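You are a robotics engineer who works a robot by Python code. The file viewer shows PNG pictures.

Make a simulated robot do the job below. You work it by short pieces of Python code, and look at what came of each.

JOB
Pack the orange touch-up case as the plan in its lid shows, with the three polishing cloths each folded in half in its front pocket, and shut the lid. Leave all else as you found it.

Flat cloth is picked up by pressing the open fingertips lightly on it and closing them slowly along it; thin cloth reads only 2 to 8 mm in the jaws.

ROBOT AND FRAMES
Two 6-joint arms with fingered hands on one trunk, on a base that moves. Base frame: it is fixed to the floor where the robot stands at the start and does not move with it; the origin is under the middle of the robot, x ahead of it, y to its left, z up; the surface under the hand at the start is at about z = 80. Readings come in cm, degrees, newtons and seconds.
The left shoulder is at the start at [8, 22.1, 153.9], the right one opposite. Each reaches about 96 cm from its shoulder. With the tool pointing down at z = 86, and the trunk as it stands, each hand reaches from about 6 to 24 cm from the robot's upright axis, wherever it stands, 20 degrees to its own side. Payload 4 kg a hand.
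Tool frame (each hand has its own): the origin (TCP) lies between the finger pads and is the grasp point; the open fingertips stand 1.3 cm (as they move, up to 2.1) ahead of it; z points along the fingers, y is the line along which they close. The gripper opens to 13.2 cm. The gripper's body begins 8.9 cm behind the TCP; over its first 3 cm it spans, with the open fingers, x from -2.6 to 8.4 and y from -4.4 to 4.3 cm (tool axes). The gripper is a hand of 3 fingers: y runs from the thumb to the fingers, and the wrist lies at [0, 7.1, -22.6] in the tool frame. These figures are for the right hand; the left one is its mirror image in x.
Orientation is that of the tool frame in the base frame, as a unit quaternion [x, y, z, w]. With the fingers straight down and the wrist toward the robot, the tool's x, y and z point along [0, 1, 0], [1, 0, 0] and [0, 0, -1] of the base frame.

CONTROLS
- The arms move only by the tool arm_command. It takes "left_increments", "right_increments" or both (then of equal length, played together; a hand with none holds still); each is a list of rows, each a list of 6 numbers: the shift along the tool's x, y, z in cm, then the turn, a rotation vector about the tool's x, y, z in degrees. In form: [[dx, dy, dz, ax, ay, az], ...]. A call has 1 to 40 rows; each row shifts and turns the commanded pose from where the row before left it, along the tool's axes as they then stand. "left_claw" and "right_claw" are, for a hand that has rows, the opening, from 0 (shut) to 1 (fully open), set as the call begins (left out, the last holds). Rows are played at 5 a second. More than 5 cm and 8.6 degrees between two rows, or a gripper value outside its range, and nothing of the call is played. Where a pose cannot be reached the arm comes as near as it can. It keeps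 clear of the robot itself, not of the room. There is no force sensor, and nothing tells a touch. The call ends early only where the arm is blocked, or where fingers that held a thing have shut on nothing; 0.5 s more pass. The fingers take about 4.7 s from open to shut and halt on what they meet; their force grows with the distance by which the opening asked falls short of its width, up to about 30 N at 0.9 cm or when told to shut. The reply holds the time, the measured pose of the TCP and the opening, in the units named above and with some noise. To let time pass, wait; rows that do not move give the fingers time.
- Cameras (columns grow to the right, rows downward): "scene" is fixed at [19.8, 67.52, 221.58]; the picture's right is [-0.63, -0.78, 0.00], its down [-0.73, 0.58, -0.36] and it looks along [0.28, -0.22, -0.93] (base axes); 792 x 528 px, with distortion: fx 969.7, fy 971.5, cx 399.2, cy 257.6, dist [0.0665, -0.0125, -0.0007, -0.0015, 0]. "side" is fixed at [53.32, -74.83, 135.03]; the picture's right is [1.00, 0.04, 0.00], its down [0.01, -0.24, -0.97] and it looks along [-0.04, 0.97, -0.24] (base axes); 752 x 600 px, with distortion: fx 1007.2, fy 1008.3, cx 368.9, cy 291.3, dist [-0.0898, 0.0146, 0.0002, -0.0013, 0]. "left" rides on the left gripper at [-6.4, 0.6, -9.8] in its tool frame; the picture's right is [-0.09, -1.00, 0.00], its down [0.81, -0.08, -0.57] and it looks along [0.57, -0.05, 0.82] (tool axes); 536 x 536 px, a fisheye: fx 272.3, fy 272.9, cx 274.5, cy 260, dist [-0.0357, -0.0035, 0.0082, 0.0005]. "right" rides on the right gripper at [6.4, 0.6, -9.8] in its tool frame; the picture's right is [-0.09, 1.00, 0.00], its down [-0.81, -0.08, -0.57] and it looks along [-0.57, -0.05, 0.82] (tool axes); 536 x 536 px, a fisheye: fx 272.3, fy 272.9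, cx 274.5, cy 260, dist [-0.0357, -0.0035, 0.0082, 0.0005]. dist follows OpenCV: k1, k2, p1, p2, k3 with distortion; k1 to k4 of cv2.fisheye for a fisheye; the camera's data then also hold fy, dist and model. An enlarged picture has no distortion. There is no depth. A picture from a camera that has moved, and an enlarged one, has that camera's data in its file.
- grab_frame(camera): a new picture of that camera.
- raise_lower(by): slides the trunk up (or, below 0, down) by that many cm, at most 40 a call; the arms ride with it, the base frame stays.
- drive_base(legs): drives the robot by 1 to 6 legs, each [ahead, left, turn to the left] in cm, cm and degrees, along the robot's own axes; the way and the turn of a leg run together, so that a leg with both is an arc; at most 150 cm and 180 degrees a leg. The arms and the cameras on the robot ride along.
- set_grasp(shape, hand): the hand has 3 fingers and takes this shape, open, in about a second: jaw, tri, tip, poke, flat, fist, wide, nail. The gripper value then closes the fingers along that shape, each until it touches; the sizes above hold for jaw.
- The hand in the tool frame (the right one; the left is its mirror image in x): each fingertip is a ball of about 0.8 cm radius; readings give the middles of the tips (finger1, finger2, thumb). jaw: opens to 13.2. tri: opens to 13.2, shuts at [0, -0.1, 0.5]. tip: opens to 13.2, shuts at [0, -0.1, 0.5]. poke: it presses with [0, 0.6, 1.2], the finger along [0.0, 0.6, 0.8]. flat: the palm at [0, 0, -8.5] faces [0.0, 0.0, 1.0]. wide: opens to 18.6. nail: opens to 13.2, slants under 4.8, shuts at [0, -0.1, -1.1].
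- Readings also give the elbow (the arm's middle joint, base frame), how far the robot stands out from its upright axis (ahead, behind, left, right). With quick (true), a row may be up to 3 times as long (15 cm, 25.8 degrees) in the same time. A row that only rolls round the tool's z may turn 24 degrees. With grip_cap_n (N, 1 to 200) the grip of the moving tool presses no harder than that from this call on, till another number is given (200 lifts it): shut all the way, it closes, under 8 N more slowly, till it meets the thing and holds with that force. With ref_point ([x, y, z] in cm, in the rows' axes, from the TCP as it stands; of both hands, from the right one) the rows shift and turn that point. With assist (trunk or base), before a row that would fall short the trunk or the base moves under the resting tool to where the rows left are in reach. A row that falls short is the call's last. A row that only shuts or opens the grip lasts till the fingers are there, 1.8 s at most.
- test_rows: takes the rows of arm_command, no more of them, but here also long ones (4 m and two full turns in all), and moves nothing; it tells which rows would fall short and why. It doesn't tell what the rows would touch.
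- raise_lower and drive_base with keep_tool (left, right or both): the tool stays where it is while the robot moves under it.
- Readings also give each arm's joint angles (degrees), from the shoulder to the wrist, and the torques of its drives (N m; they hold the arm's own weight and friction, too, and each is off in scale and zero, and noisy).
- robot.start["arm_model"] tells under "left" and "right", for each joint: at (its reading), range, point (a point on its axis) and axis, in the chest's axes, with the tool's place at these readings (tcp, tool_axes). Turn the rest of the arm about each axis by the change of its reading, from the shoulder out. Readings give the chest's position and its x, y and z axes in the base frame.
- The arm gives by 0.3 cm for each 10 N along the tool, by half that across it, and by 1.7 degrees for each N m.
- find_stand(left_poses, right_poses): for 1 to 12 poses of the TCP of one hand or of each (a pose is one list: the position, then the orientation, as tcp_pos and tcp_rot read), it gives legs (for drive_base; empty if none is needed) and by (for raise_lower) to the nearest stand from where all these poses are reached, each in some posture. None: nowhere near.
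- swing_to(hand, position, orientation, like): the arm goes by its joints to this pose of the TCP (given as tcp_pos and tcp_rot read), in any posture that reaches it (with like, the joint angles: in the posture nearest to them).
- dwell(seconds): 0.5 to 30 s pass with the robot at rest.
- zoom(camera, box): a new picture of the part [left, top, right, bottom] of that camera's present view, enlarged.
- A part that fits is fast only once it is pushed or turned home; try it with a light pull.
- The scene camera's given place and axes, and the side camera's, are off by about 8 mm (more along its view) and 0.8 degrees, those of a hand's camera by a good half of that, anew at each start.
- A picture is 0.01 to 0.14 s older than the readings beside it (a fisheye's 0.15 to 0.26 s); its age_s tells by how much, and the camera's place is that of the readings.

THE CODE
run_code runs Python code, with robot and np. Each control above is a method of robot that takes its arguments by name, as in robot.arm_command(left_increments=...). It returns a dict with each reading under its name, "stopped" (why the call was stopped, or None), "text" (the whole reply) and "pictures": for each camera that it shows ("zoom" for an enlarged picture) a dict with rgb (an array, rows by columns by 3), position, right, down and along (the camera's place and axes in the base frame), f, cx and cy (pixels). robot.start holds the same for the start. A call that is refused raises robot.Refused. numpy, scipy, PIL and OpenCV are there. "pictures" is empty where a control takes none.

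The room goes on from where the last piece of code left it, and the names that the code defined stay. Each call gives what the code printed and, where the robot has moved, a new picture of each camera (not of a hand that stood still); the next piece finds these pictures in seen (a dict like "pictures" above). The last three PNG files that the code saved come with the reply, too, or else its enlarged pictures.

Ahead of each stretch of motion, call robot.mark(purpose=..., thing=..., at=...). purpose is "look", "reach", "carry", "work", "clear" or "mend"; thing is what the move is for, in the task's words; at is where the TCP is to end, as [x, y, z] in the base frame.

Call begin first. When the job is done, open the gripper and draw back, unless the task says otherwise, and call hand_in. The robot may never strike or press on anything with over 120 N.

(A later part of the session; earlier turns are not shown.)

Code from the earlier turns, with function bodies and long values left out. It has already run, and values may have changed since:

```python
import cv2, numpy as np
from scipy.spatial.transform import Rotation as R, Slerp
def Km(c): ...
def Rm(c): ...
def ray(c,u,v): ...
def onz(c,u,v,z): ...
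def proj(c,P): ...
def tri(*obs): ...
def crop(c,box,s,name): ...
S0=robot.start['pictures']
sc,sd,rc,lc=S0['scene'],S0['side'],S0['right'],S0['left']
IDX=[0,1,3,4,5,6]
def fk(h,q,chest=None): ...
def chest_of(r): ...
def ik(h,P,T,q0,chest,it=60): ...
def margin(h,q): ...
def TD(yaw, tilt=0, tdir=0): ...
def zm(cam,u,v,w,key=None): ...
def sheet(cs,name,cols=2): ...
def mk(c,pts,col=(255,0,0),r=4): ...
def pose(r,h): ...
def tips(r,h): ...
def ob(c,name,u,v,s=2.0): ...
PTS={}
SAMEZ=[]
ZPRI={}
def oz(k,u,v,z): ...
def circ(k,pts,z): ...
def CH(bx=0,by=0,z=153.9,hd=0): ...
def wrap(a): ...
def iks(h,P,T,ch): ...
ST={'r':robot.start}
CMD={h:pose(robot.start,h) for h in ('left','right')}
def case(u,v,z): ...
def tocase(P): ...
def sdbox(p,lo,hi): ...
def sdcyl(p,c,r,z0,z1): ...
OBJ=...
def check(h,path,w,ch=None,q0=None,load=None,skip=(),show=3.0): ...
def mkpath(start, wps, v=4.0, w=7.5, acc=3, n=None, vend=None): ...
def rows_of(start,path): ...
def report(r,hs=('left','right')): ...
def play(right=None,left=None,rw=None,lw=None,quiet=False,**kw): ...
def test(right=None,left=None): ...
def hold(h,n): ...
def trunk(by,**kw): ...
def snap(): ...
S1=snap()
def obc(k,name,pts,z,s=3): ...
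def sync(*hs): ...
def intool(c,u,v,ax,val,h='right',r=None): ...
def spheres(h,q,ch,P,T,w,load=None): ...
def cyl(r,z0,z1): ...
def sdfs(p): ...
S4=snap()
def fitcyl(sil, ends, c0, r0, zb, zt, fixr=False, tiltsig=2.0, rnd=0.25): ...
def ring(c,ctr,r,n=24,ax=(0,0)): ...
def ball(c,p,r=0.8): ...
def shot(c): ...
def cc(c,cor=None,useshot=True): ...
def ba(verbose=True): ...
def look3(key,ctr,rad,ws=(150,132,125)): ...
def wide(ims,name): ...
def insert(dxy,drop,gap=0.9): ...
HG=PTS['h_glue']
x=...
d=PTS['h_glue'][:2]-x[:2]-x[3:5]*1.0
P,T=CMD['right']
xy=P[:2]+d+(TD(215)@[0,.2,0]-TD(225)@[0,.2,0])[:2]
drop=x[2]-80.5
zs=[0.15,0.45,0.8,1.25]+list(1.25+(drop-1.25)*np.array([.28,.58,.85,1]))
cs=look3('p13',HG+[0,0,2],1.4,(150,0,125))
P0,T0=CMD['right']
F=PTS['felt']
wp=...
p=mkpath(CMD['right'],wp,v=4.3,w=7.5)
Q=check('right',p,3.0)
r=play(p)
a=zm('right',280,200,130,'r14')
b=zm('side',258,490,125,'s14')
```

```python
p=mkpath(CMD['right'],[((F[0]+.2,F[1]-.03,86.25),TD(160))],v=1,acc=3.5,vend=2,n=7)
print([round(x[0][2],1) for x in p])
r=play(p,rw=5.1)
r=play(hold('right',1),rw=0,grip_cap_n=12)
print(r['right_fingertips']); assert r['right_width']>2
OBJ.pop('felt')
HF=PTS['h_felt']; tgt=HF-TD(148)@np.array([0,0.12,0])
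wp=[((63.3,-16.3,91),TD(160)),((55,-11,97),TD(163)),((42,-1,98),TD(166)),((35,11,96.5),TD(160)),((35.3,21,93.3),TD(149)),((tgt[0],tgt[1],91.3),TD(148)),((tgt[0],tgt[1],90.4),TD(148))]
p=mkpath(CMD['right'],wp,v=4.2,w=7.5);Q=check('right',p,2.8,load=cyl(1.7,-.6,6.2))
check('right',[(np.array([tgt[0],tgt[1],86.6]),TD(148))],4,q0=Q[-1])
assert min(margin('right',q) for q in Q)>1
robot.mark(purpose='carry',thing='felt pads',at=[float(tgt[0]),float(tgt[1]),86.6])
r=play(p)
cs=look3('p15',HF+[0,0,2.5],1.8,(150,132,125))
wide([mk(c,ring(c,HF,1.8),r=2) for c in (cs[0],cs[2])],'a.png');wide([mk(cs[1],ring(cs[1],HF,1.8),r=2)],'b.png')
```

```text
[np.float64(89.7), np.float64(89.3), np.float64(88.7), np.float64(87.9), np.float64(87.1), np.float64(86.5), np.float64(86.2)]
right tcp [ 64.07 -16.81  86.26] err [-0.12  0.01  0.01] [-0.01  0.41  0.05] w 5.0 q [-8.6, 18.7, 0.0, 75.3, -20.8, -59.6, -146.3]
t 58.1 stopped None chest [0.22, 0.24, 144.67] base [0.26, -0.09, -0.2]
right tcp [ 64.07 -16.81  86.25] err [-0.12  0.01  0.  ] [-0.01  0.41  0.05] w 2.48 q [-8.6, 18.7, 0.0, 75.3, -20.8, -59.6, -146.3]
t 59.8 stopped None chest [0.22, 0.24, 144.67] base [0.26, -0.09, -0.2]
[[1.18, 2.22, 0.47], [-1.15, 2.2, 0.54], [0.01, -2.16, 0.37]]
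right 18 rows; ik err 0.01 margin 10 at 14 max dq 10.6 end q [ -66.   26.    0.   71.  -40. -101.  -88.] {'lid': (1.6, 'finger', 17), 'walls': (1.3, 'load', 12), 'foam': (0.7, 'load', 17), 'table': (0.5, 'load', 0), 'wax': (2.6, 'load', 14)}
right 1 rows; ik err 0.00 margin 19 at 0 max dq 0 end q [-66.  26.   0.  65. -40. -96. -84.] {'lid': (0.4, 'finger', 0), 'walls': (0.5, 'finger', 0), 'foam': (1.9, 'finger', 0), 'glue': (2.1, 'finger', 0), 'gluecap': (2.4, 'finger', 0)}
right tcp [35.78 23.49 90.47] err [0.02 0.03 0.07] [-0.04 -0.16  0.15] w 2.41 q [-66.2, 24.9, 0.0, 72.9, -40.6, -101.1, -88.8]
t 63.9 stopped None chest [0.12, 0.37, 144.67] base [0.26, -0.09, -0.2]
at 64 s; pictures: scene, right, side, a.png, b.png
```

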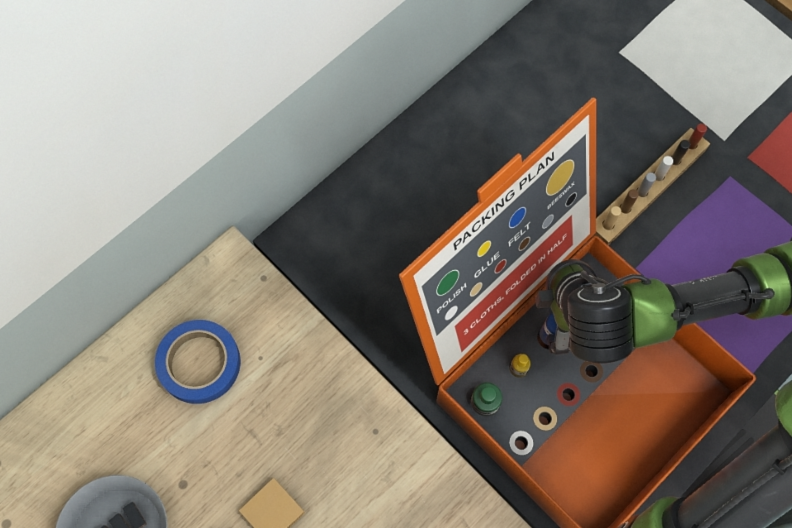

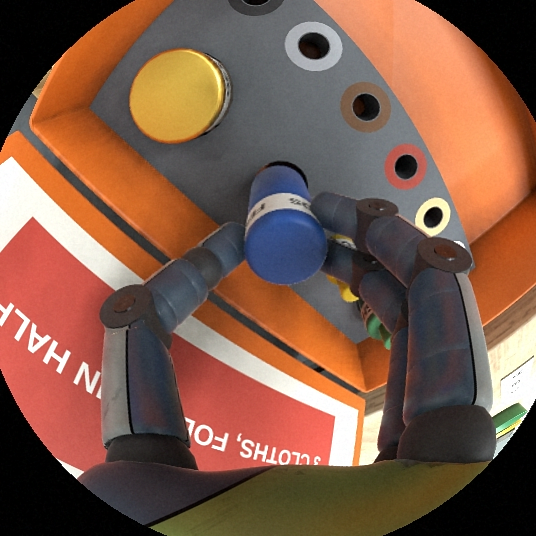

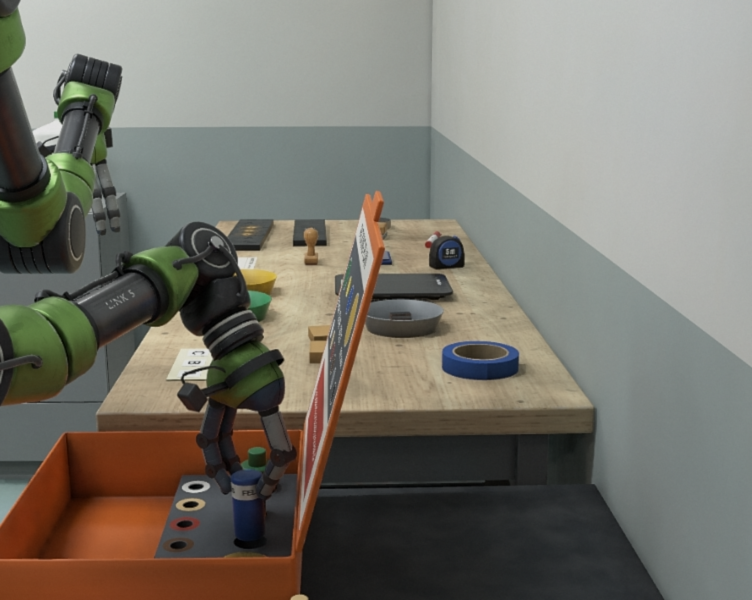

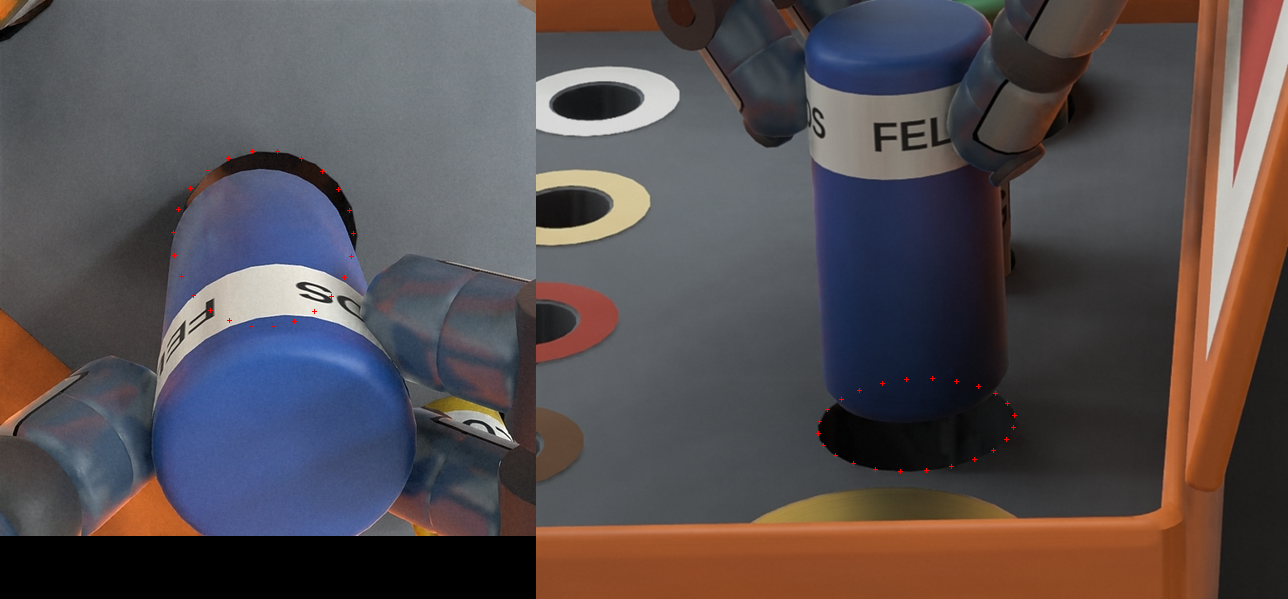

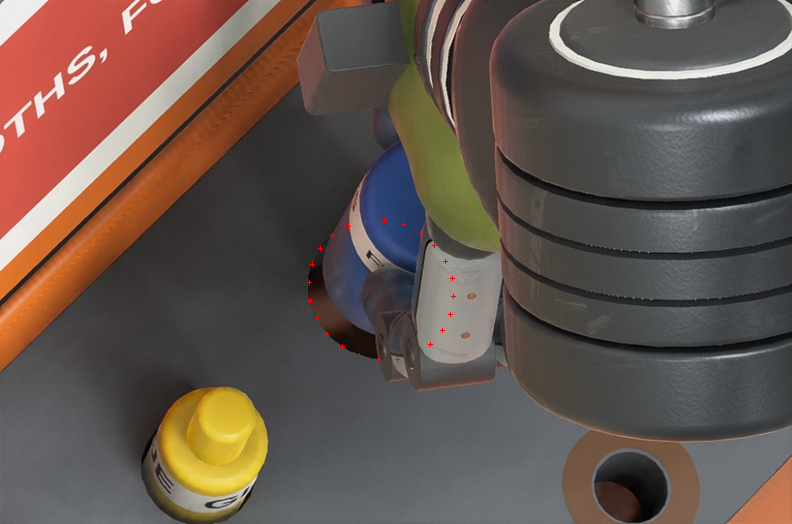

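```python
obc('p15ri','h_felt',[(266,151),(222,160),(186,196),(322,168),(350,205),(357,240)],83.43,3)
ba(False)
x=fitcyl([('p15si',269,60),('p15si',289,370),('p15si',466,230),('p15si',472,355)],[('p15si',383,422,0),('p15si',320,410,0),('p15si',445,403,0),('p15ri',260,169,0),('p15ri',205,188,0),('p15ri',322,192,0),('p15sc',323,275,0),('p15sc',338,310,0),('p15sc',370,333,0),('p15ri',151,435,1),('p15ri',416,435,1)],np.array([35.66,23.55]),1.68,84.3,91.1,tiltsig=1.5,rnd=0.35)
d=PTS['h_felt'][:2]-x[:2]-x[3:5]*1.0; print(d,x[2]-80.5)
assert np.abs(d).max()<0.3
r=insert(d,min(3.9,x[2]-80.5))
cs=look3('p16',HF+[0,0,2],1.4,(150,0,125)); wide(cs,'a.png')
```

```text
p15ri [35.64 23.57] 3.66
bottom [35.73 23.38 84.28] tilt [-1.89  1.51] r 1.69 L 6.98 res [ 0.1 -0.9  0.1 -0.2  0.8 -1.3  0.2  0.5 -0.   1.   0.2 -0.1 -0.2 -0.1  0.4]
[-0.04  0.14] 3.7817883884641645
right tcp [35.76 23.65 86.67] err [0.04 0.05 0.05] [ 0.14  0.21 -0.26] w 2.55 q [-66.1, 25.4, 0.0, 65.9, -39.5, -96.2, -84.2]
t 65.8 stopped None chest [0.14, 0.39, 144.67] base [0.26, -0.09, -0.2]
[-0.72, 19.55, -4.65, 8.65, -0.59, -0.28, -0.11]
at 66 s; pictures: scene, right, side, a.png
```

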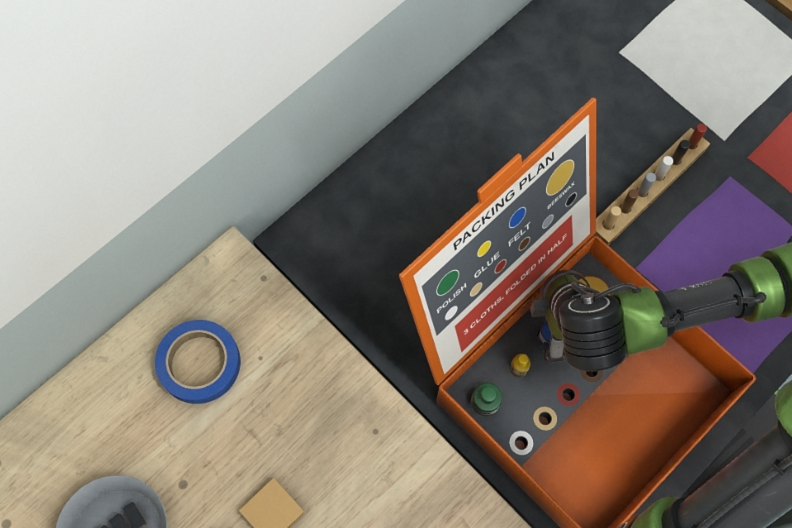

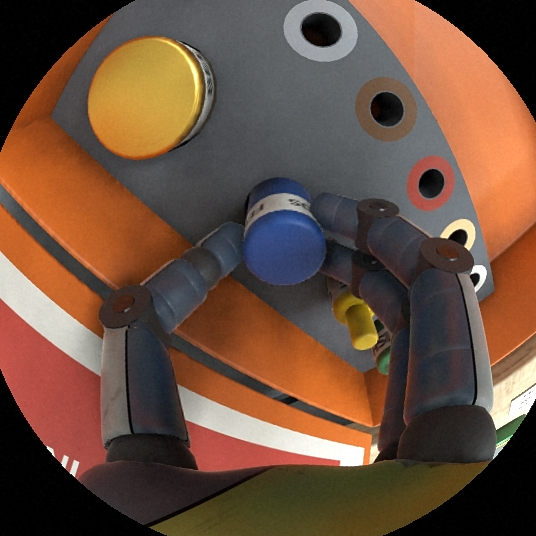

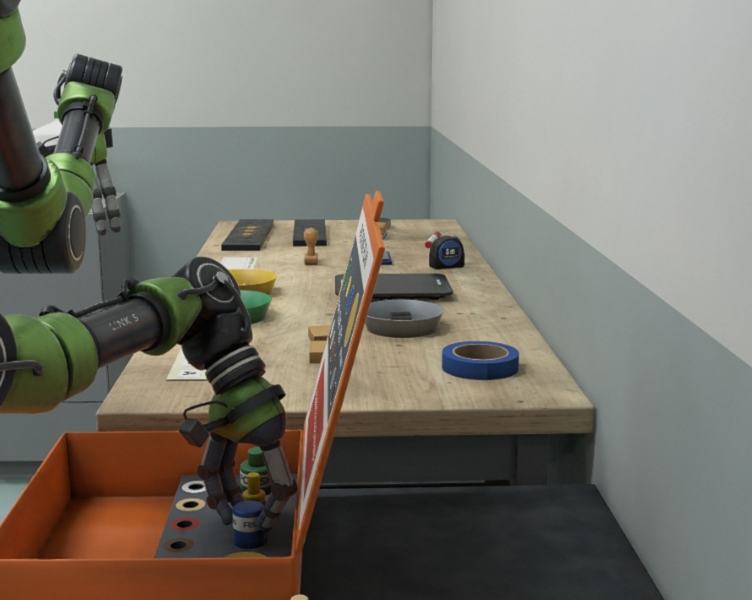

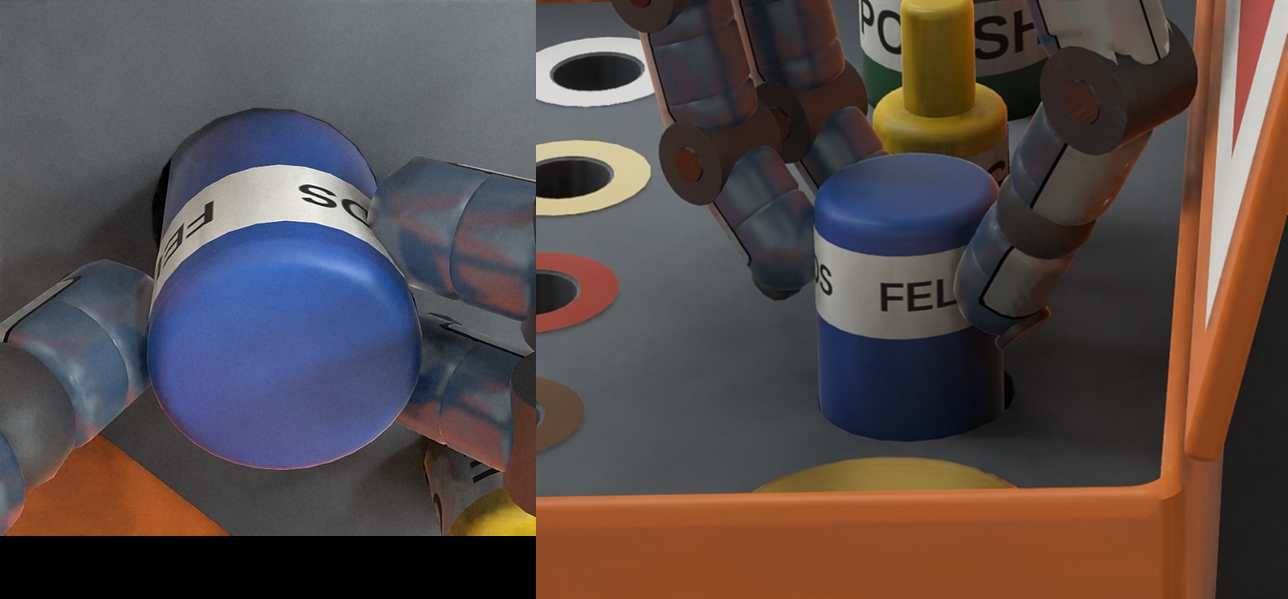

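```python
L=dict(robot.grab_frame(camera='left')['pictures']['left'],cam='left')
for p in [(392,50),(338,12),(465,42),(270,2),(200,12),(130,45),(447,192)]: print(p,oz(L,*p,0),oz(S1['left'],*p,0))
print('table corners',oz(sc,256,243,80),oz('r1cloth',280,350,80),oz(S4['right'],536//2,3,80))
a=zm('scene',705,70,180,'c16w');b=zm('scene',715,280,170,'c16p')
wide([a,b],'a.png')
print('white',oz('r14',78,47,80.15),oz(S0['right'],245,398,80.15),oz(S0['right'],347,389,80.15))
for n in ('wh_a','pur_a','pur_b','pur_d','red_a','red_b','red_c','red_d'): print(n,PTS[n])
```

```text
(392, 50) [-64.66 126.42   0.  ] [-69.26 130.2    0.  ]
(338, 12) [-56.68  95.77   0.  ] [-60.67  97.19   0.  ]
(465, 42) [-112.5   150.89    0.  ] [-120.77  156.52    0.  ]
(270, 2) [-38.94  72.51   0.  ] [-41.56  72.14   0.  ]
(200, 12) [-18.24  53.45   0.  ] [-19.27  51.63   0.  ]
(130, 45) [ 8.13 36.72  0.  ] [ 9.13 33.61  0.  ]
(447, 192) [-44.09 225.58   0.  ] [-47.14 236.97   0.  ]
table corners [76.46 47.77 80.  ] [ 14.24 -51.83  80.  ] [24.97  3.56 80.  ]
white [ 65.52 -20.49  80.15] [ 44.09 -44.64  80.15] [ 67.97 -43.42  80.15]
wh_a [ 42.65 -22.22  80.06]
pur_a [ 37.58 -18.39  80.06]
pur_b [35.83  4.56 80.06]
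pur_d [ 14.68 -20.15  80.06]
red_a [ 38.24 -23.03  80.06]
red_b [ 39.44 -46.53  80.06]
red_c [ 17.08 -47.69  80.06]
red_d [ 15.08 -24.79  80.06]
at 66 s; pictures: a.png
```

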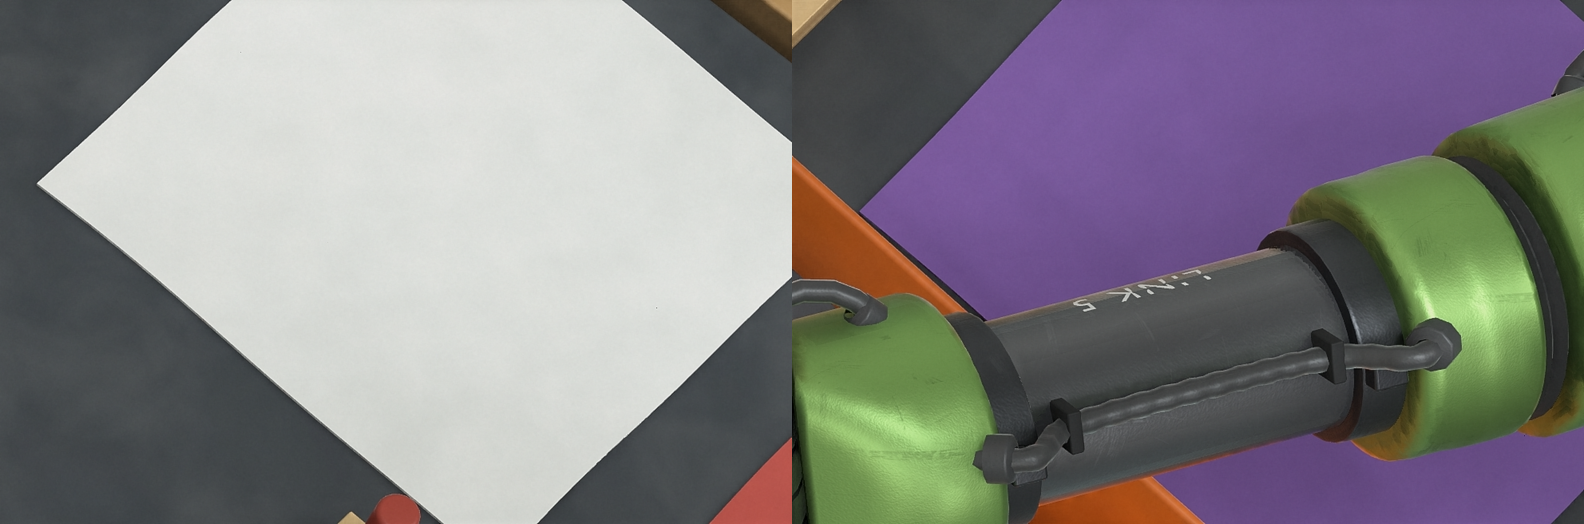

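```python
OBJ['felt']=((35.66,23.55),1.7,87.3)
def pair(C,yaw,s=7.0,tilt=0):
    v=np.array([-np.sin(np.radians(yaw)),np.cos(np.radians(yaw)),0]); T=TD(180+yaw,tilt,180+yaw); C=np.array(C,float)
    return {'right':(C-s*v,T),'left':(C+s*v,T)}
QS={'right':[-30,0,0,100,-20,-70,-150],'left':[-25,0,0,100,20,-70,150]}
print(ST['r']['left_joint angles'])
def chk2(C,yaw,ch,tilt=0,w=5,s=7):
    pp=pair(C,yaw,s,tilt); S={}
    for h in pp:
        q0=QS['right'] if h=='right' else [-25,0,0,100,-20,-70,-150]
        Q=check(h,[pp[h]],w,ch=ch,q0=q0,skip=('table',)); S[h]=spheres(h,Q[0],ch,*pp[h],w)
    D=np.linalg.norm(S['left'][0][:,None]-S['right'][0][None],axis=2)-S['left'][1][:,None]-S['right'][1][None]
    print('   arms apart %.1f'%D.min(),'elbow z',S['right'][0][6])
for name,C,yaw,b,t in [('purple',(25.2,-7.8,81.2),4.4,(-22,-11),0),('purple up',(25.2,-7.8,102),4.4,(-22,-11),0),('red',(27.4,-35.5,81.2),3.5,(-22,-38),0),('white',(55,-32.6,81.2),4.3,(-15,-37),0),('white up',(45,-32.6,102),4.3,(-15,-37),0),('pocket hi',case(4,15.5,102),5,(-22,18),0),('pocket touch',case(1.5,15.5,91),5,(-22,18),0),('pocket end',case(10,15.5,83.5),5,(-22,18),30)]:
    print(name); chk2(C,yaw,CH(*b,144.7),t,w=5 if 'p' != name[0] or name=='purple' else 2)
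```

```text
[93.1, 28.9, 0.0, 97.5, -20.7, -79.4, -150.8]
purple
right 1 rows; ik err 0.00 margin 22 at 0 max dq 0 end q [ -29.   -2.    0.   92.  -19.  -55. -150.] {}
left 1 rows; ik err 0.01 margin 24 at 0 max dq 0 end q [ -22.   -6.    0.   97.  -20.  -55. -148.] {'walls': (1.1, 'cam', 0)}
   arms apart 4.0 elbow z [-11.41 -31.67 107.12]
purple up
right 1 rows; ik err 0.00 margin 11 at 0 max dq 0 end q [ -29.    5.    0.  120.  -15.  -88. -161.] {}
left 1 rows; ik err 0.01 margin 13 at 0 max dq 0 end q [ -22.    0.    0.  126.  -16.  -89. -159.] {}
   arms apart 4.0 elbow z [ -7.68 -29.64 107.7 ]
red
right 1 rows; ik err 0.01 margin 21 at 0 max dq 0 end q [ -26.    1.    0.   89.  -18.  -54. -151.] {}
left 1 rows; ik err 0.00 margin 23 at 0 max dq 0 end q [ -21.   -3.    0.   93.  -19.  -55. -149.] {}
   arms apart 4.0 elbow z [ -9.94 -58.06 107.27]
white
right 1 rows; ik err 0.00 margin 19 at 0 max dq 0 end q [ -19.   42.    0.   27.  -18.  -31. -153.] {}
left 1 rows; ik err 0.00 margin 17 at 0 max dq 0 end q [ -12.   32.    0.   45.  -16.  -40. -155.] {}
   arms apart 4.0 elbow z [ 19.49 -50.02 119.46]
white up
right 1 rows; ik err 0.00 margin 8 at 0 max dq 0 end q [ -23.   22.    0.   97.  -12.  -81. -164.] {}
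left 1 rows; ik err 0.00 margin 8 at 0 max dq 0 end q [ -14.   17.    0.  104.  -12.  -83. -164.] {}
   arms apart 4.0 elbow z [  9.15 -52.33 111.31]
pocket hi
right 1 rows; ik err 0.00 margin 16 at 0 max dq 0 end q [ -40.   -5.    0.  131.  -21.  -92. -153.] {}
left 1 rows; ik err 0.00 margin 7 at 0 max dq 0 end q [ -26.  -14.    0.  140.  -19.  -90. -155.] {}
   arms apart 4.0 elbow z [-13.25  -3.49 107.01]
pocket touch
right 1 rows; ik err 0.00 margin 26 at 0 max dq 0 end q [ -43.  -14.    0.  121.  -24.  -74. -143.] {'walls': (0.4, 'finger', 0)}
left 1 rows; ik err 0.01 margin 19 at 0 max dq 0 end q [ -29.  -24.    0.  128.  -22.  -71. -145.] {'walls': (0.4, 'finger', 0)}
   arms apart 4.0 elbow z [-17.9   -7.69 107.38]
pocket end
right 1 rows; ik err 0.00 margin 14 at 0 max dq 0 end q [ -27.   13.    0.   79.   -4.  -83. -158.] {'walls': (2.2, 'cam', 0), 'foam': (-0.3, 'finger', 0)}
left 1 rows; ik err 0.00 margin 10 at 0 max dq 0 end q [ -13.    5.    0.   89.   -3.  -85. -162.] {'walls': (2.2, 'cam', 0), 'foam': (-0.3, 'finger', 0)}
   arms apart 4.0 elbow z [ -2.93   1.52 109.1 ]
at 66 s; pictures: none, as the robot has not moved
```

```python
def drive(x,y,**kw):
    r0=ST['r']; bx,by,hd=r0['robot x, y, heading']; a=np.radians(hd); d=np.array([x-bx,y-by])
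    leg=[float(d[0]*np.cos(a)+d[1]*np.sin(a)),float(-d[0]*np.sin(a)+d[1]*np.cos(a)),0.0]
    r=robot.drive_base(legs=[leg],**kw); ST['r']=r
    b1=r['robot x, y, heading']; Rz=R.from_euler('z',b1[2]-hd,degrees=True).as_matrix()
    for h in CMD:
        if kw.get('keep_tool') not in (h,'both'): CMD[h]=(np.array([b1[0],b1[1],0])+Rz@(CMD[h][0]-[bx,by,0]),Rz@CMD[h][1])
    report(r); return r
P0,T0=CMD['right']
robot.mark(purpose='clear',thing='felt pads',at=[34.5,22.5,95])
r=play(hold('right',1),rw=3.9)
p=mkpath(CMD['right'],[((P0[0]-.1,P0[1],89.5),TD(149)),((34.8,22,95),TD(160))],v=2.5,w=6,acc=2);check('right',p,3.9)
r=play(p)
robot.mark(purpose='reach',thing='purple polishing cloth',at=[25.7,-14.8,81.2])
r=drive(-22,-11)
```

```text
right tcp [35.7  23.59 86.67] err [-0.02 -0.01  0.05] [-0.01  0.26 -0.2 ] w 4.05 q [-66.2, 25.3, 0.0, 66.0, -39.6, -96.3, -84.3]
t 67.0 stopped None chest [0.13, 0.39, 144.67] base [0.26, -0.09, -0.2]
right 6 rows; ik err 0.01 margin 14 at 3 max dq 6.2 end q [ -66.   21.    0.   86.  -41. -101. -104.] {'lid': (0.6, 'finger', 0), 'walls': (0.8, 'finger', 0), 'foam': (2.5, 'finger', 0), 'glue': (2.1, 'finger', 0), 'gluecap': (2.3, 'finger', 0), 'felt': (0.2, 'finger', 0)}
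right tcp [34.84 22.05 95.05] err [0.04 0.05 0.05] [-0.04  0.25 -0.36] w 4.05 q [-66.4, 20.7, 0.0, 87.1, -40.6, -101.5, -104.0]
t 68.7 stopped None chest [0.12, 0.38, 144.67] base [0.26, -0.09, -0.2]
left tcp [-21.65  72.78 109.9 ] err [ 0.71  0.02 -0.05] [-0.15  0.06 -0.28] w 13.19 q [93.1, 28.9, 0.0, 97.5, -20.7, -79.4, -150.8]
right tcp [12.28 10.9  95.03] err [ 0.33 -0.17  0.03] [-0.1   0.35 -0.76] w 4.05 q [-66.4, 20.7, 0.0, 87.1, -40.6, -101.5, -104.0]
t 71.4 stopped None chest [-22.4, -10.75, 144.67] base [-22.43, -11.26, 0.2]
at 71 s; pictures: scene, right, left, side
```

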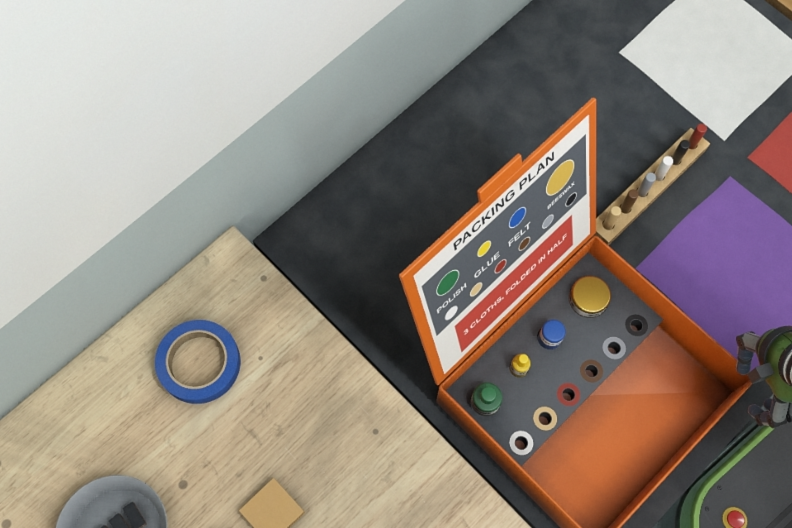

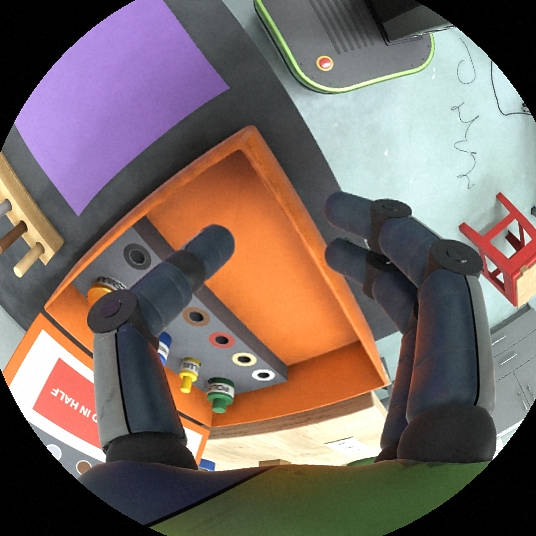

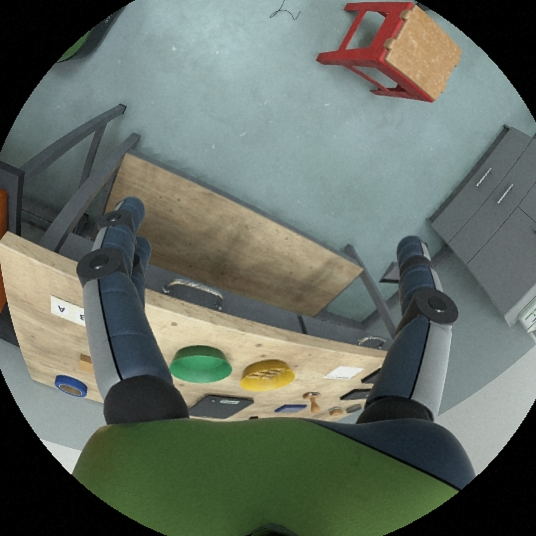

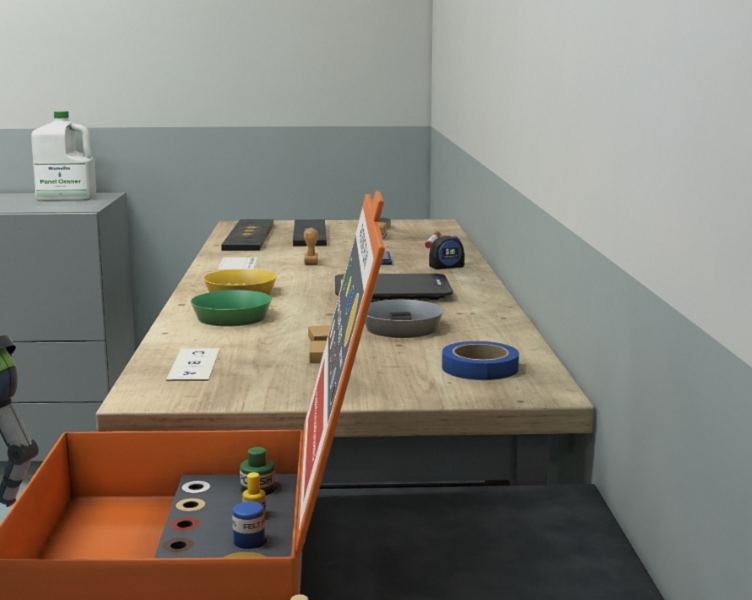

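```python
sync(); S17=snap(); R17=S17['right']
print(ST['r']['stands out'],ST['r']['chest axes'])
for p in [(470,188),(455,140),(462,103),(460,80),(458,40),(497,110),(527,115),(490,65)]: print(p,oz(R17,*p,0))
print('left cam cord',oz(S17['left'],272,15,0),oz(S17['left'],298,15,0),'leg',oz(S17['left'],123,108,0))
print('base',[oz(R17,*p,8) for p in [(320,94),(400,77),(432,62),(436,45),(290,70),(256,15)]])
a=zm('right',455,110,170,'r17floor');b=zm('right',150,130,230,'r17p');c=zm('right',225,330,150,'r17h')
wide([a,mk(b,proj(cc(b),[PTS['pur_b'],PTS['pur_a']]),r=3),mk(c,proj(cc(c),[PTS[n] for n in PTS if n[:2]=='h_']),r=3)],'a.png')
```

```text
[42.0, 29.0, 92.0, 31.0] [[1.0, -0.0003, -0.0013], [0.0003, 1.0, -0.0029], [0.0013, 0.0029, 1.0]]
(470, 188) [-64.4   74.74   0.  ]
(455, 140) [-59.26  48.08   0.  ]
(462, 103) [-68.38  32.22   0.  ]
(460, 80) [-70.85  21.74   0.  ]
(458, 40) [-77.34   3.6    0.  ]
(497, 110) [-91.32  39.58   0.  ]
(527, 115) [-116.59   46.17   -0.  ]
(490, 65) [-93.43  17.2    0.  ]
left cam cord [-57.14  66.2    0.  ] [-64.67  73.95   0.  ] leg [11.41 39.11  0.  ]
base [array([-5.04, 11.25,  8.  ]), array([-36.54,  14.05,   8.  ]), array([-53.21,  11.05,   8.  ]), array([-58.19,   4.54,   8.  ]), array([ 0.63, -0.81,  8.  ]), array([  1.4 , -25.35,   8.  ])]
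at 71 s; pictures: a.png
```

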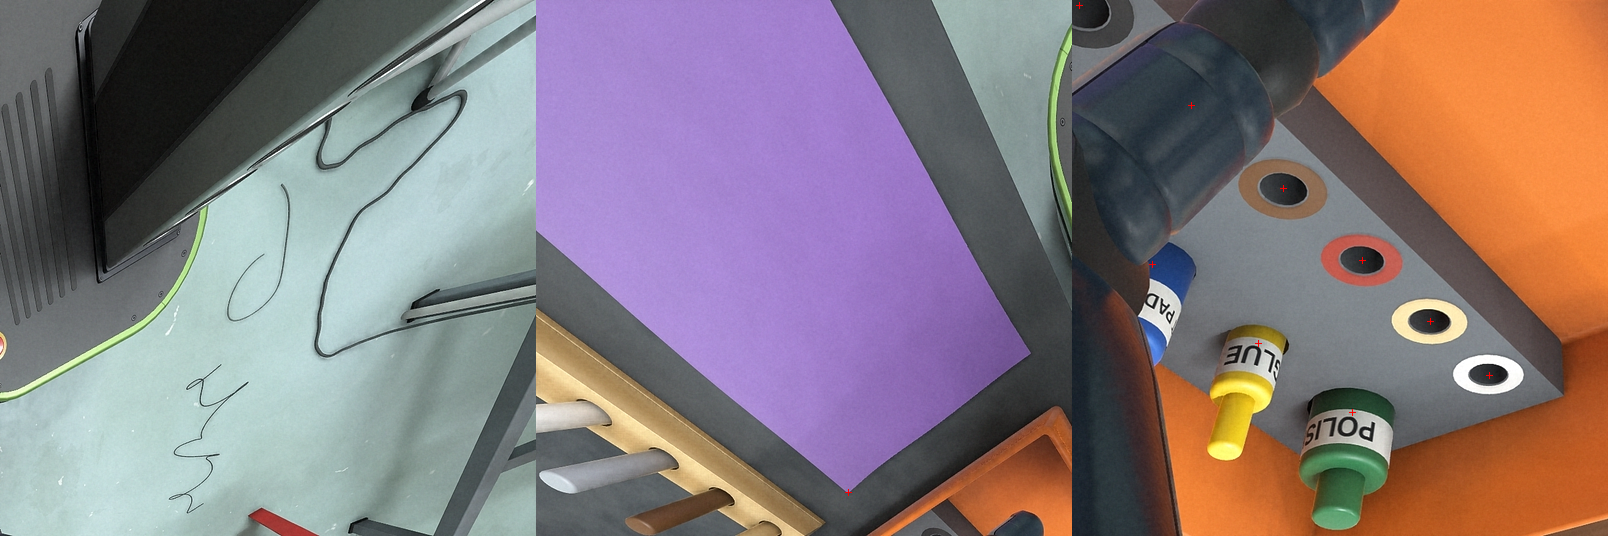

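```python
pc=oz('r17p',495,353,80.1); print(pc)
PC=np.array([PTS['pur_a'],PTS['pur_b'],pc,PTS['pur_d']]); 
m1=(PC[0]+PC[3])/2; m2=(PC[1]+PC[2])/2; Cp=(m1+m2)/2; yawp=np.degrees(np.arctan2(-(m2-m1)[0],(m2-m1)[1])); print(Cp,yawp,np.linalg.norm(PC-np.roll(PC,1,0),axis=1))
pp=pair([Cp[0],Cp[1],85.5],yawp)
pl=mkpath(CMD['left'],[((10,58,107),TD(-88,8,60)),((26,32,102),TD(-127,3,25)),((27,11,97),TD(-158)),(pp['left'][0]+[0,0.3,4.5],TD(-174)),pp['left']],v=4.6,w=8)
pr=mkpath(CMD['right'],[((18,0,95),TD(168)),((24.8,-13,90),TD(182)),pp['right']],v=3,w=6)
Ql=check('left',pl,4.5);Qr=check('right',pr,4.5)
test(pr,pl)
```

```text
[12.85  2.98 80.1 ]
[25.24 -7.75 80.07] 4.453273960764162 [22.97 23.01 23.04 23.2 ]
left 26 rows; ik err 0.01 margin 15 at 0 max dq 6.1 end q [ -21.   -5.    0.  103.  -18.  -62. -151.] {}
right 14 rows; ik err 0.00 margin 14 at 0 max dq 5.4 end q [ -28.   -0.    0.   98.  -17.  -61. -153.] {}
every row is in reach
left fingertips at the last pose, as now bent (base frame): [[17.2, -0.2, 85.0], [17.4, -2.5, 85.0], [32.1, -0.2, 85.1]]
right fingertips at the last pose, as now bent (base frame): [[23.2, -16.1, 85.0], [23.0, -13.7, 85.0], [28.7, -14.5, 85.1]]
at 71 s; pictures: scene, side
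```

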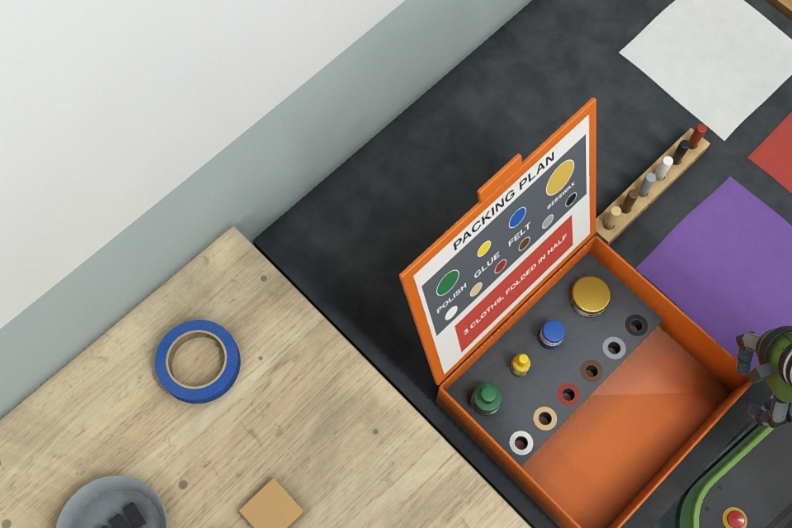

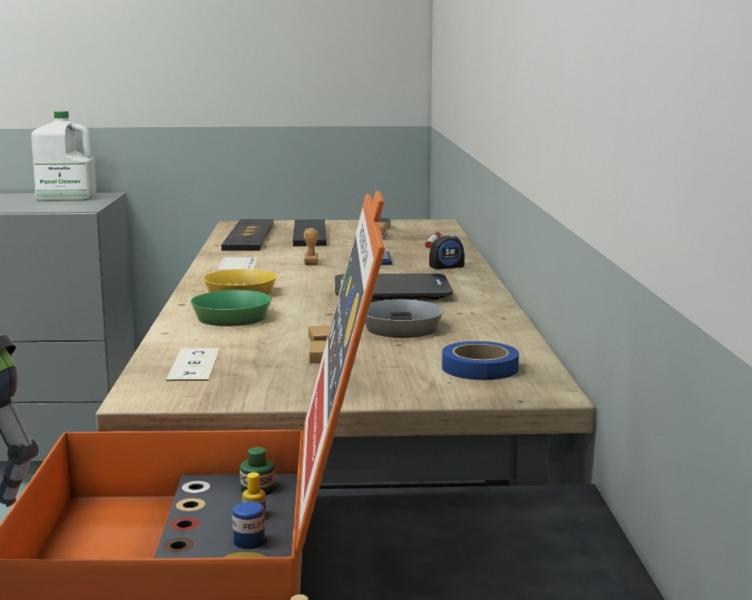

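```python
pp=pair([Cp[0],Cp[1],82.3],yawp)
pl=mkpath(CMD['left'],[((10,58,107),TD(-88,8,60)),((26,32,102),TD(-127,3,25)),((27,11,97),TD(-158)),(pp['left'][0]+[0,0.3,7],TD(-174)),(pp['left'][0]+[0,0,2],pp['left'][1]),pp['left']],v=4.6,w=8)
pr=mkpath(CMD['right'],[((18,0,95),TD(168)),((24.8,-13,90),TD(182)),(pp['right'][0]+[0,0,2],pp['right'][1]),pp['right']],v=2.2,w=6)
Ql=check('left',pl,4.5);Qr=check('right',pr,4.5)
r=play(pr,pl,rw=4.6,lw=4.6)
for h in CMD: print(r[h+'_joint torques'],r[h+'_fingertips'])
```

```text
left 27 rows; ik err 0.01 margin 15 at 19 max dq 6.4 end q [ -21.   -5.    0.   98.  -19.  -57. -150.] {'walls': (2.1, 'cam', 26), 'table': (0.9, 'finger', 26)}
right 19 rows; ik err 0.00 margin 14 at 0 max dq 4.1 end q [ -28.   -0.    0.   93.  -18.  -56. -151.] {'table': (0.9, 'finger', 18)}
right tcp [ 25.77 -14.7   82.33] err [-0.01  0.03  0.03] [ 0.01 -0.16  0.  ] w 4.66 q [-28.5, -0.7, 0.0, 93.4, -18.4, -56.5, -150.7]
left tcp [24.61 -0.82 82.33] err [-0.08 -0.05  0.03] [ 0.08 -0.08  0.  ] w 4.56 q [-21.1, -5.9, 0.0, 98.9, -19.5, -57.3, -149.2]
t 78.1 stopped None chest [-22.35, -11.15, 144.67] base [-22.43, -11.26, 0.2]
[1.07, 7.19, 0.64, 7.1, -0.16, 0.37, 0.01] [[-1.22, 3.11, 0.51], [1.24, 3.12, 0.5], [0.02, -3.25, 0.45]]
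[-0.26, 12.46, -5.0, 8.9, -0.44, 0.18, -0.01] [[1.13, 3.06, 0.5], [-1.17, 3.02, 0.48], [0.01, -3.15, 0.41]]
at 78 s; pictures: scene, right, left, side
```

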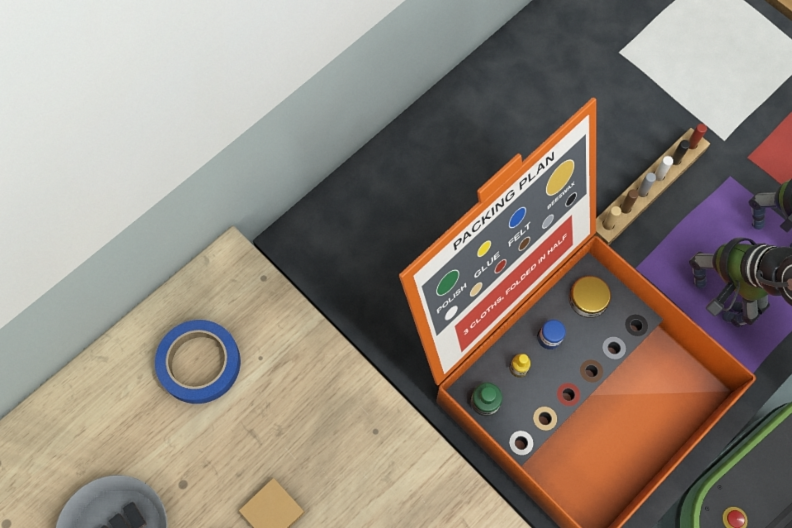

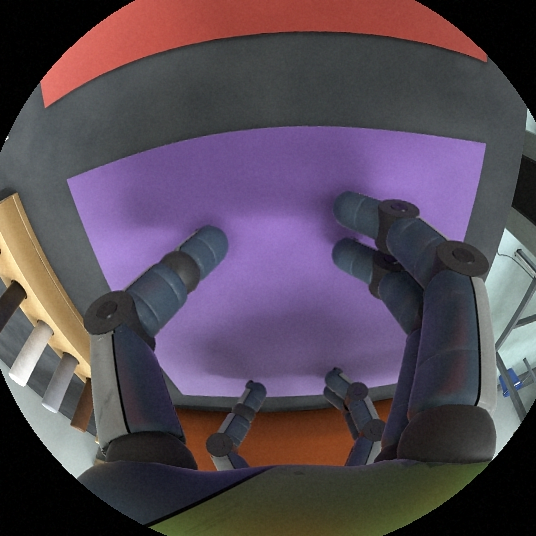

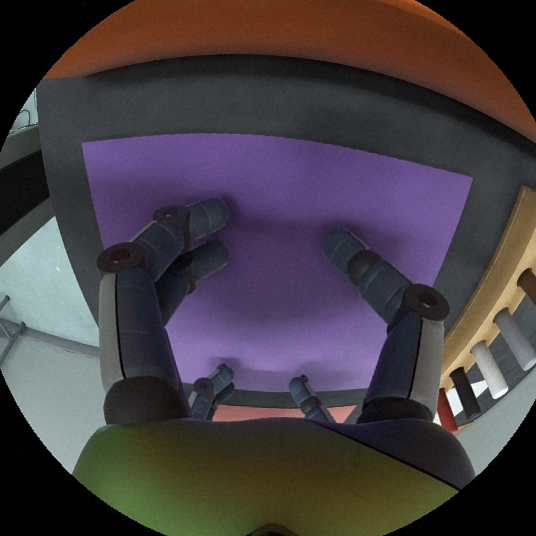

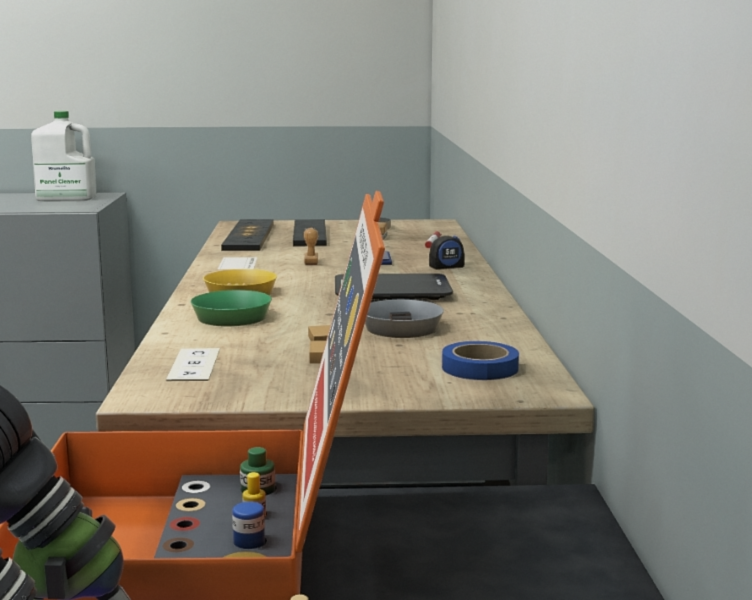

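```python
S18=snap()
def corner(c,u,v,w=5):
    g=cv2.cvtColor(c['rgb'],cv2.COLOR_RGB2GRAY); p=cv2.cornerSubPix(g,np.array([[[u,v]]],np.float32),(w,w),(-1,-1),(3,40,0.01))[0,0]; return float(p[0]),float(p[1])
for cam,L_ in (('right',dict(pur_a=(67,180),pur_d=(486,143),red_a=(45,108),red_d=(487,62))),('left',dict(pur_c=(82,143),pur_b=(473,177)))):
    for n,p in L_.items():
        q=corner(S18[cam],*p); print(cam,n,np.round(q,1),oz(S18[cam],*q,80.1)); ob(S18[cam],n,*q,0.7)
ob('r17p','pur_c',495,353,2);ob('r17p','pur_b',312,492,2)
for n,p in dict(h_brown=(211,189),h_red=(290,260),h_tan=(358,321),h_white=(416,375)).items(): ob('r17h',n,*p,1.5)
SAMEZ[1].append('pur_c');ZPRI['pur_c']=(80.1,1)
ba(['pur','red'])
```

```text
right pur_a [ 65.9 179.2] [ 37.68 -18.12  80.1 ]
right pur_d [485.5 142.9] [ 14.48 -19.87  80.1 ]
right red_a [ 44.6 108. ] [ 38.32 -22.66  80.1 ]
right red_d [487.  62.] [ 14.99 -24.44  80.1 ]
left pur_c [ 80.9 142.7] [12.9   3.02 80.1 ]
left pur_b [472.7 177.4] [35.54  4.81 80.1 ]
scene [ 0.03 -0.43  0.09 -0.16  0.87  0.37]
side [-0.23 -0.27 -0.64  0.21 -0.32 -0.36]
right [-0.23  0.22  0.44  0.01 -0.06  0.04]
left [-0.04  0.19 -0.84 -0.02 -0.09  0.4 ]
left [23.48  5.46 92.22] [ 0.01  0.06 -0.01 -0.04  0.01  0.04]
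right [  9.45   5.1  104.89] [ 0.01  0.01  0.01 -0.01  0.04 -0.03]
right [ 25.53 -21.15  92.16] [ 0.   -0.07 -0.    0.04 -0.    0.01]
right [ 31.51  10.61 107.35] [-0.04  0.02  0.09 -0.04  0.07 -0.1 ]
right [31.6  10.64 98.15] [-0.01  0.    0.   -0.   -0.01 -0.  ]
right [ 31.77  18.37 100.31] [-0.01  0.    0.   -0.   -0.01 -0.  ]
right [ 36.86  31.17 101.79] [-0.02  0.04  0.01 -0.05 -0.02 -0.01]
right [38.34 24.67 99.47] [-0.03 -0.01 -0.    0.01 -0.03 -0.01]
right [ 56.38  -5.33 100.63] [ 0.11  0.04 -0.03 -0.01  0.1   0.05]
right [ 56.58  14.83 108.44] [ 0.04  0.   -0.02  0.02 -0.04  0.15]
right [60.8  18.65 98.64] [ 0.01  0.02  0.01 -0.02  0.01  0.  ]
right [ 60.84  18.68 112.56] [-0.04 -0.03 -0.02  0.06 -0.14  0.01]
pur_a [ 37.56 -18.23  80.11] [0.04 0.02 0.1  0.02]
pur_b [35.8   4.67 80.09] [0.05 0.14 0.07 0.03 0.09]
pur_c [12.88  2.99 80.1 ] [0.01 0.05]
pur_d [ 14.55 -19.92  80.1 ] [0.11 0.01]
red_a [ 38.22 -22.75  80.1 ] [0.08 0.21 0.1  0.02]
red_b [ 39.37 -46.17  80.1 ] [0.]
red_c [ 17.07 -47.32  80.1 ] [0.]
red_d [ 15.04 -24.45  80.1 ] [0.1 0. ]
fixed [0.04 0.09 0.04 0.26 0.1  0.14 0.2  0.04 0.11 0.05 0.06 0.05 0.2  0.07 0.08]
at 78 s; pictures: none, as the robot has not moved
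```

```python
def force(h,r,tau0):
    _,_,pts,axs=fk(h,r[h+'_joint angles'],chest_of(r)); P=pose(r,h)[0]
    J=np.array([np.r_[np.cross(axs[i],P-pts[i])/100] for i in IDX]); dt=(np.array(r[h+'_joint torques'])-tau0)[IDX]
    return -np.linalg.lstsq(J,dt,rcond=None)[0],dt
TAU={h:np.array(ST['r'][h+'_joint torques']) for h in CMD}
Cp=np.array([25.2,-7.65,0])
def both(seq,**kw): return play([x['right'] for x in seq],[x['left'] for x in seq],**kw)
r=both([pair([Cp[0],Cp[1],z],yawp) for z in (81.9,81.55,81.3,81.2)])
for h in CMD: print(h,*force(h,r,TAU[h]),r[h+'_fingertips'])
a=zm('right',280,235,200,'r19');b=zm('left',275,235,200,'l19');wide([a,b],'a.png')
```

```text
right tcp [ 25.7  -14.62  81.45] err [-0.04  0.01  0.25] [0. 0. 0.] w 4.69 q [-28.6, -0.4, 0.0, 91.5, -18.7, -55.1, -150.1]
left tcp [24.59 -0.71 81.51] err [-0.07 -0.04  0.31] [0.16 0.01 0.  ] w 4.62 q [-20.9, -5.7, 0.0, 97.2, -19.5, -55.9, -148.9]
t 79.2 stopped None chest [-22.51, -11.16, 144.69] base [-22.43, -11.26, 0.2]
left [-2.06  1.91  9.31] [-0.47 -2.06 -3.2   0.7  -0.18  0.15] [[-1.22, 3.11, 0.51], [1.24, 3.12, 0.5], [0.02, -3.25, 0.45]]
right [-1.64 -0.73  6.72] [ 0.17 -1.94 -2.24  0.45  0.06  0.07] [[1.13, 3.06, 0.5], [-1.17, 3.02, 0.48], [0.01, -3.15, 0.41]]
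at 79 s; pictures: scene, right, left, side, a.png
```

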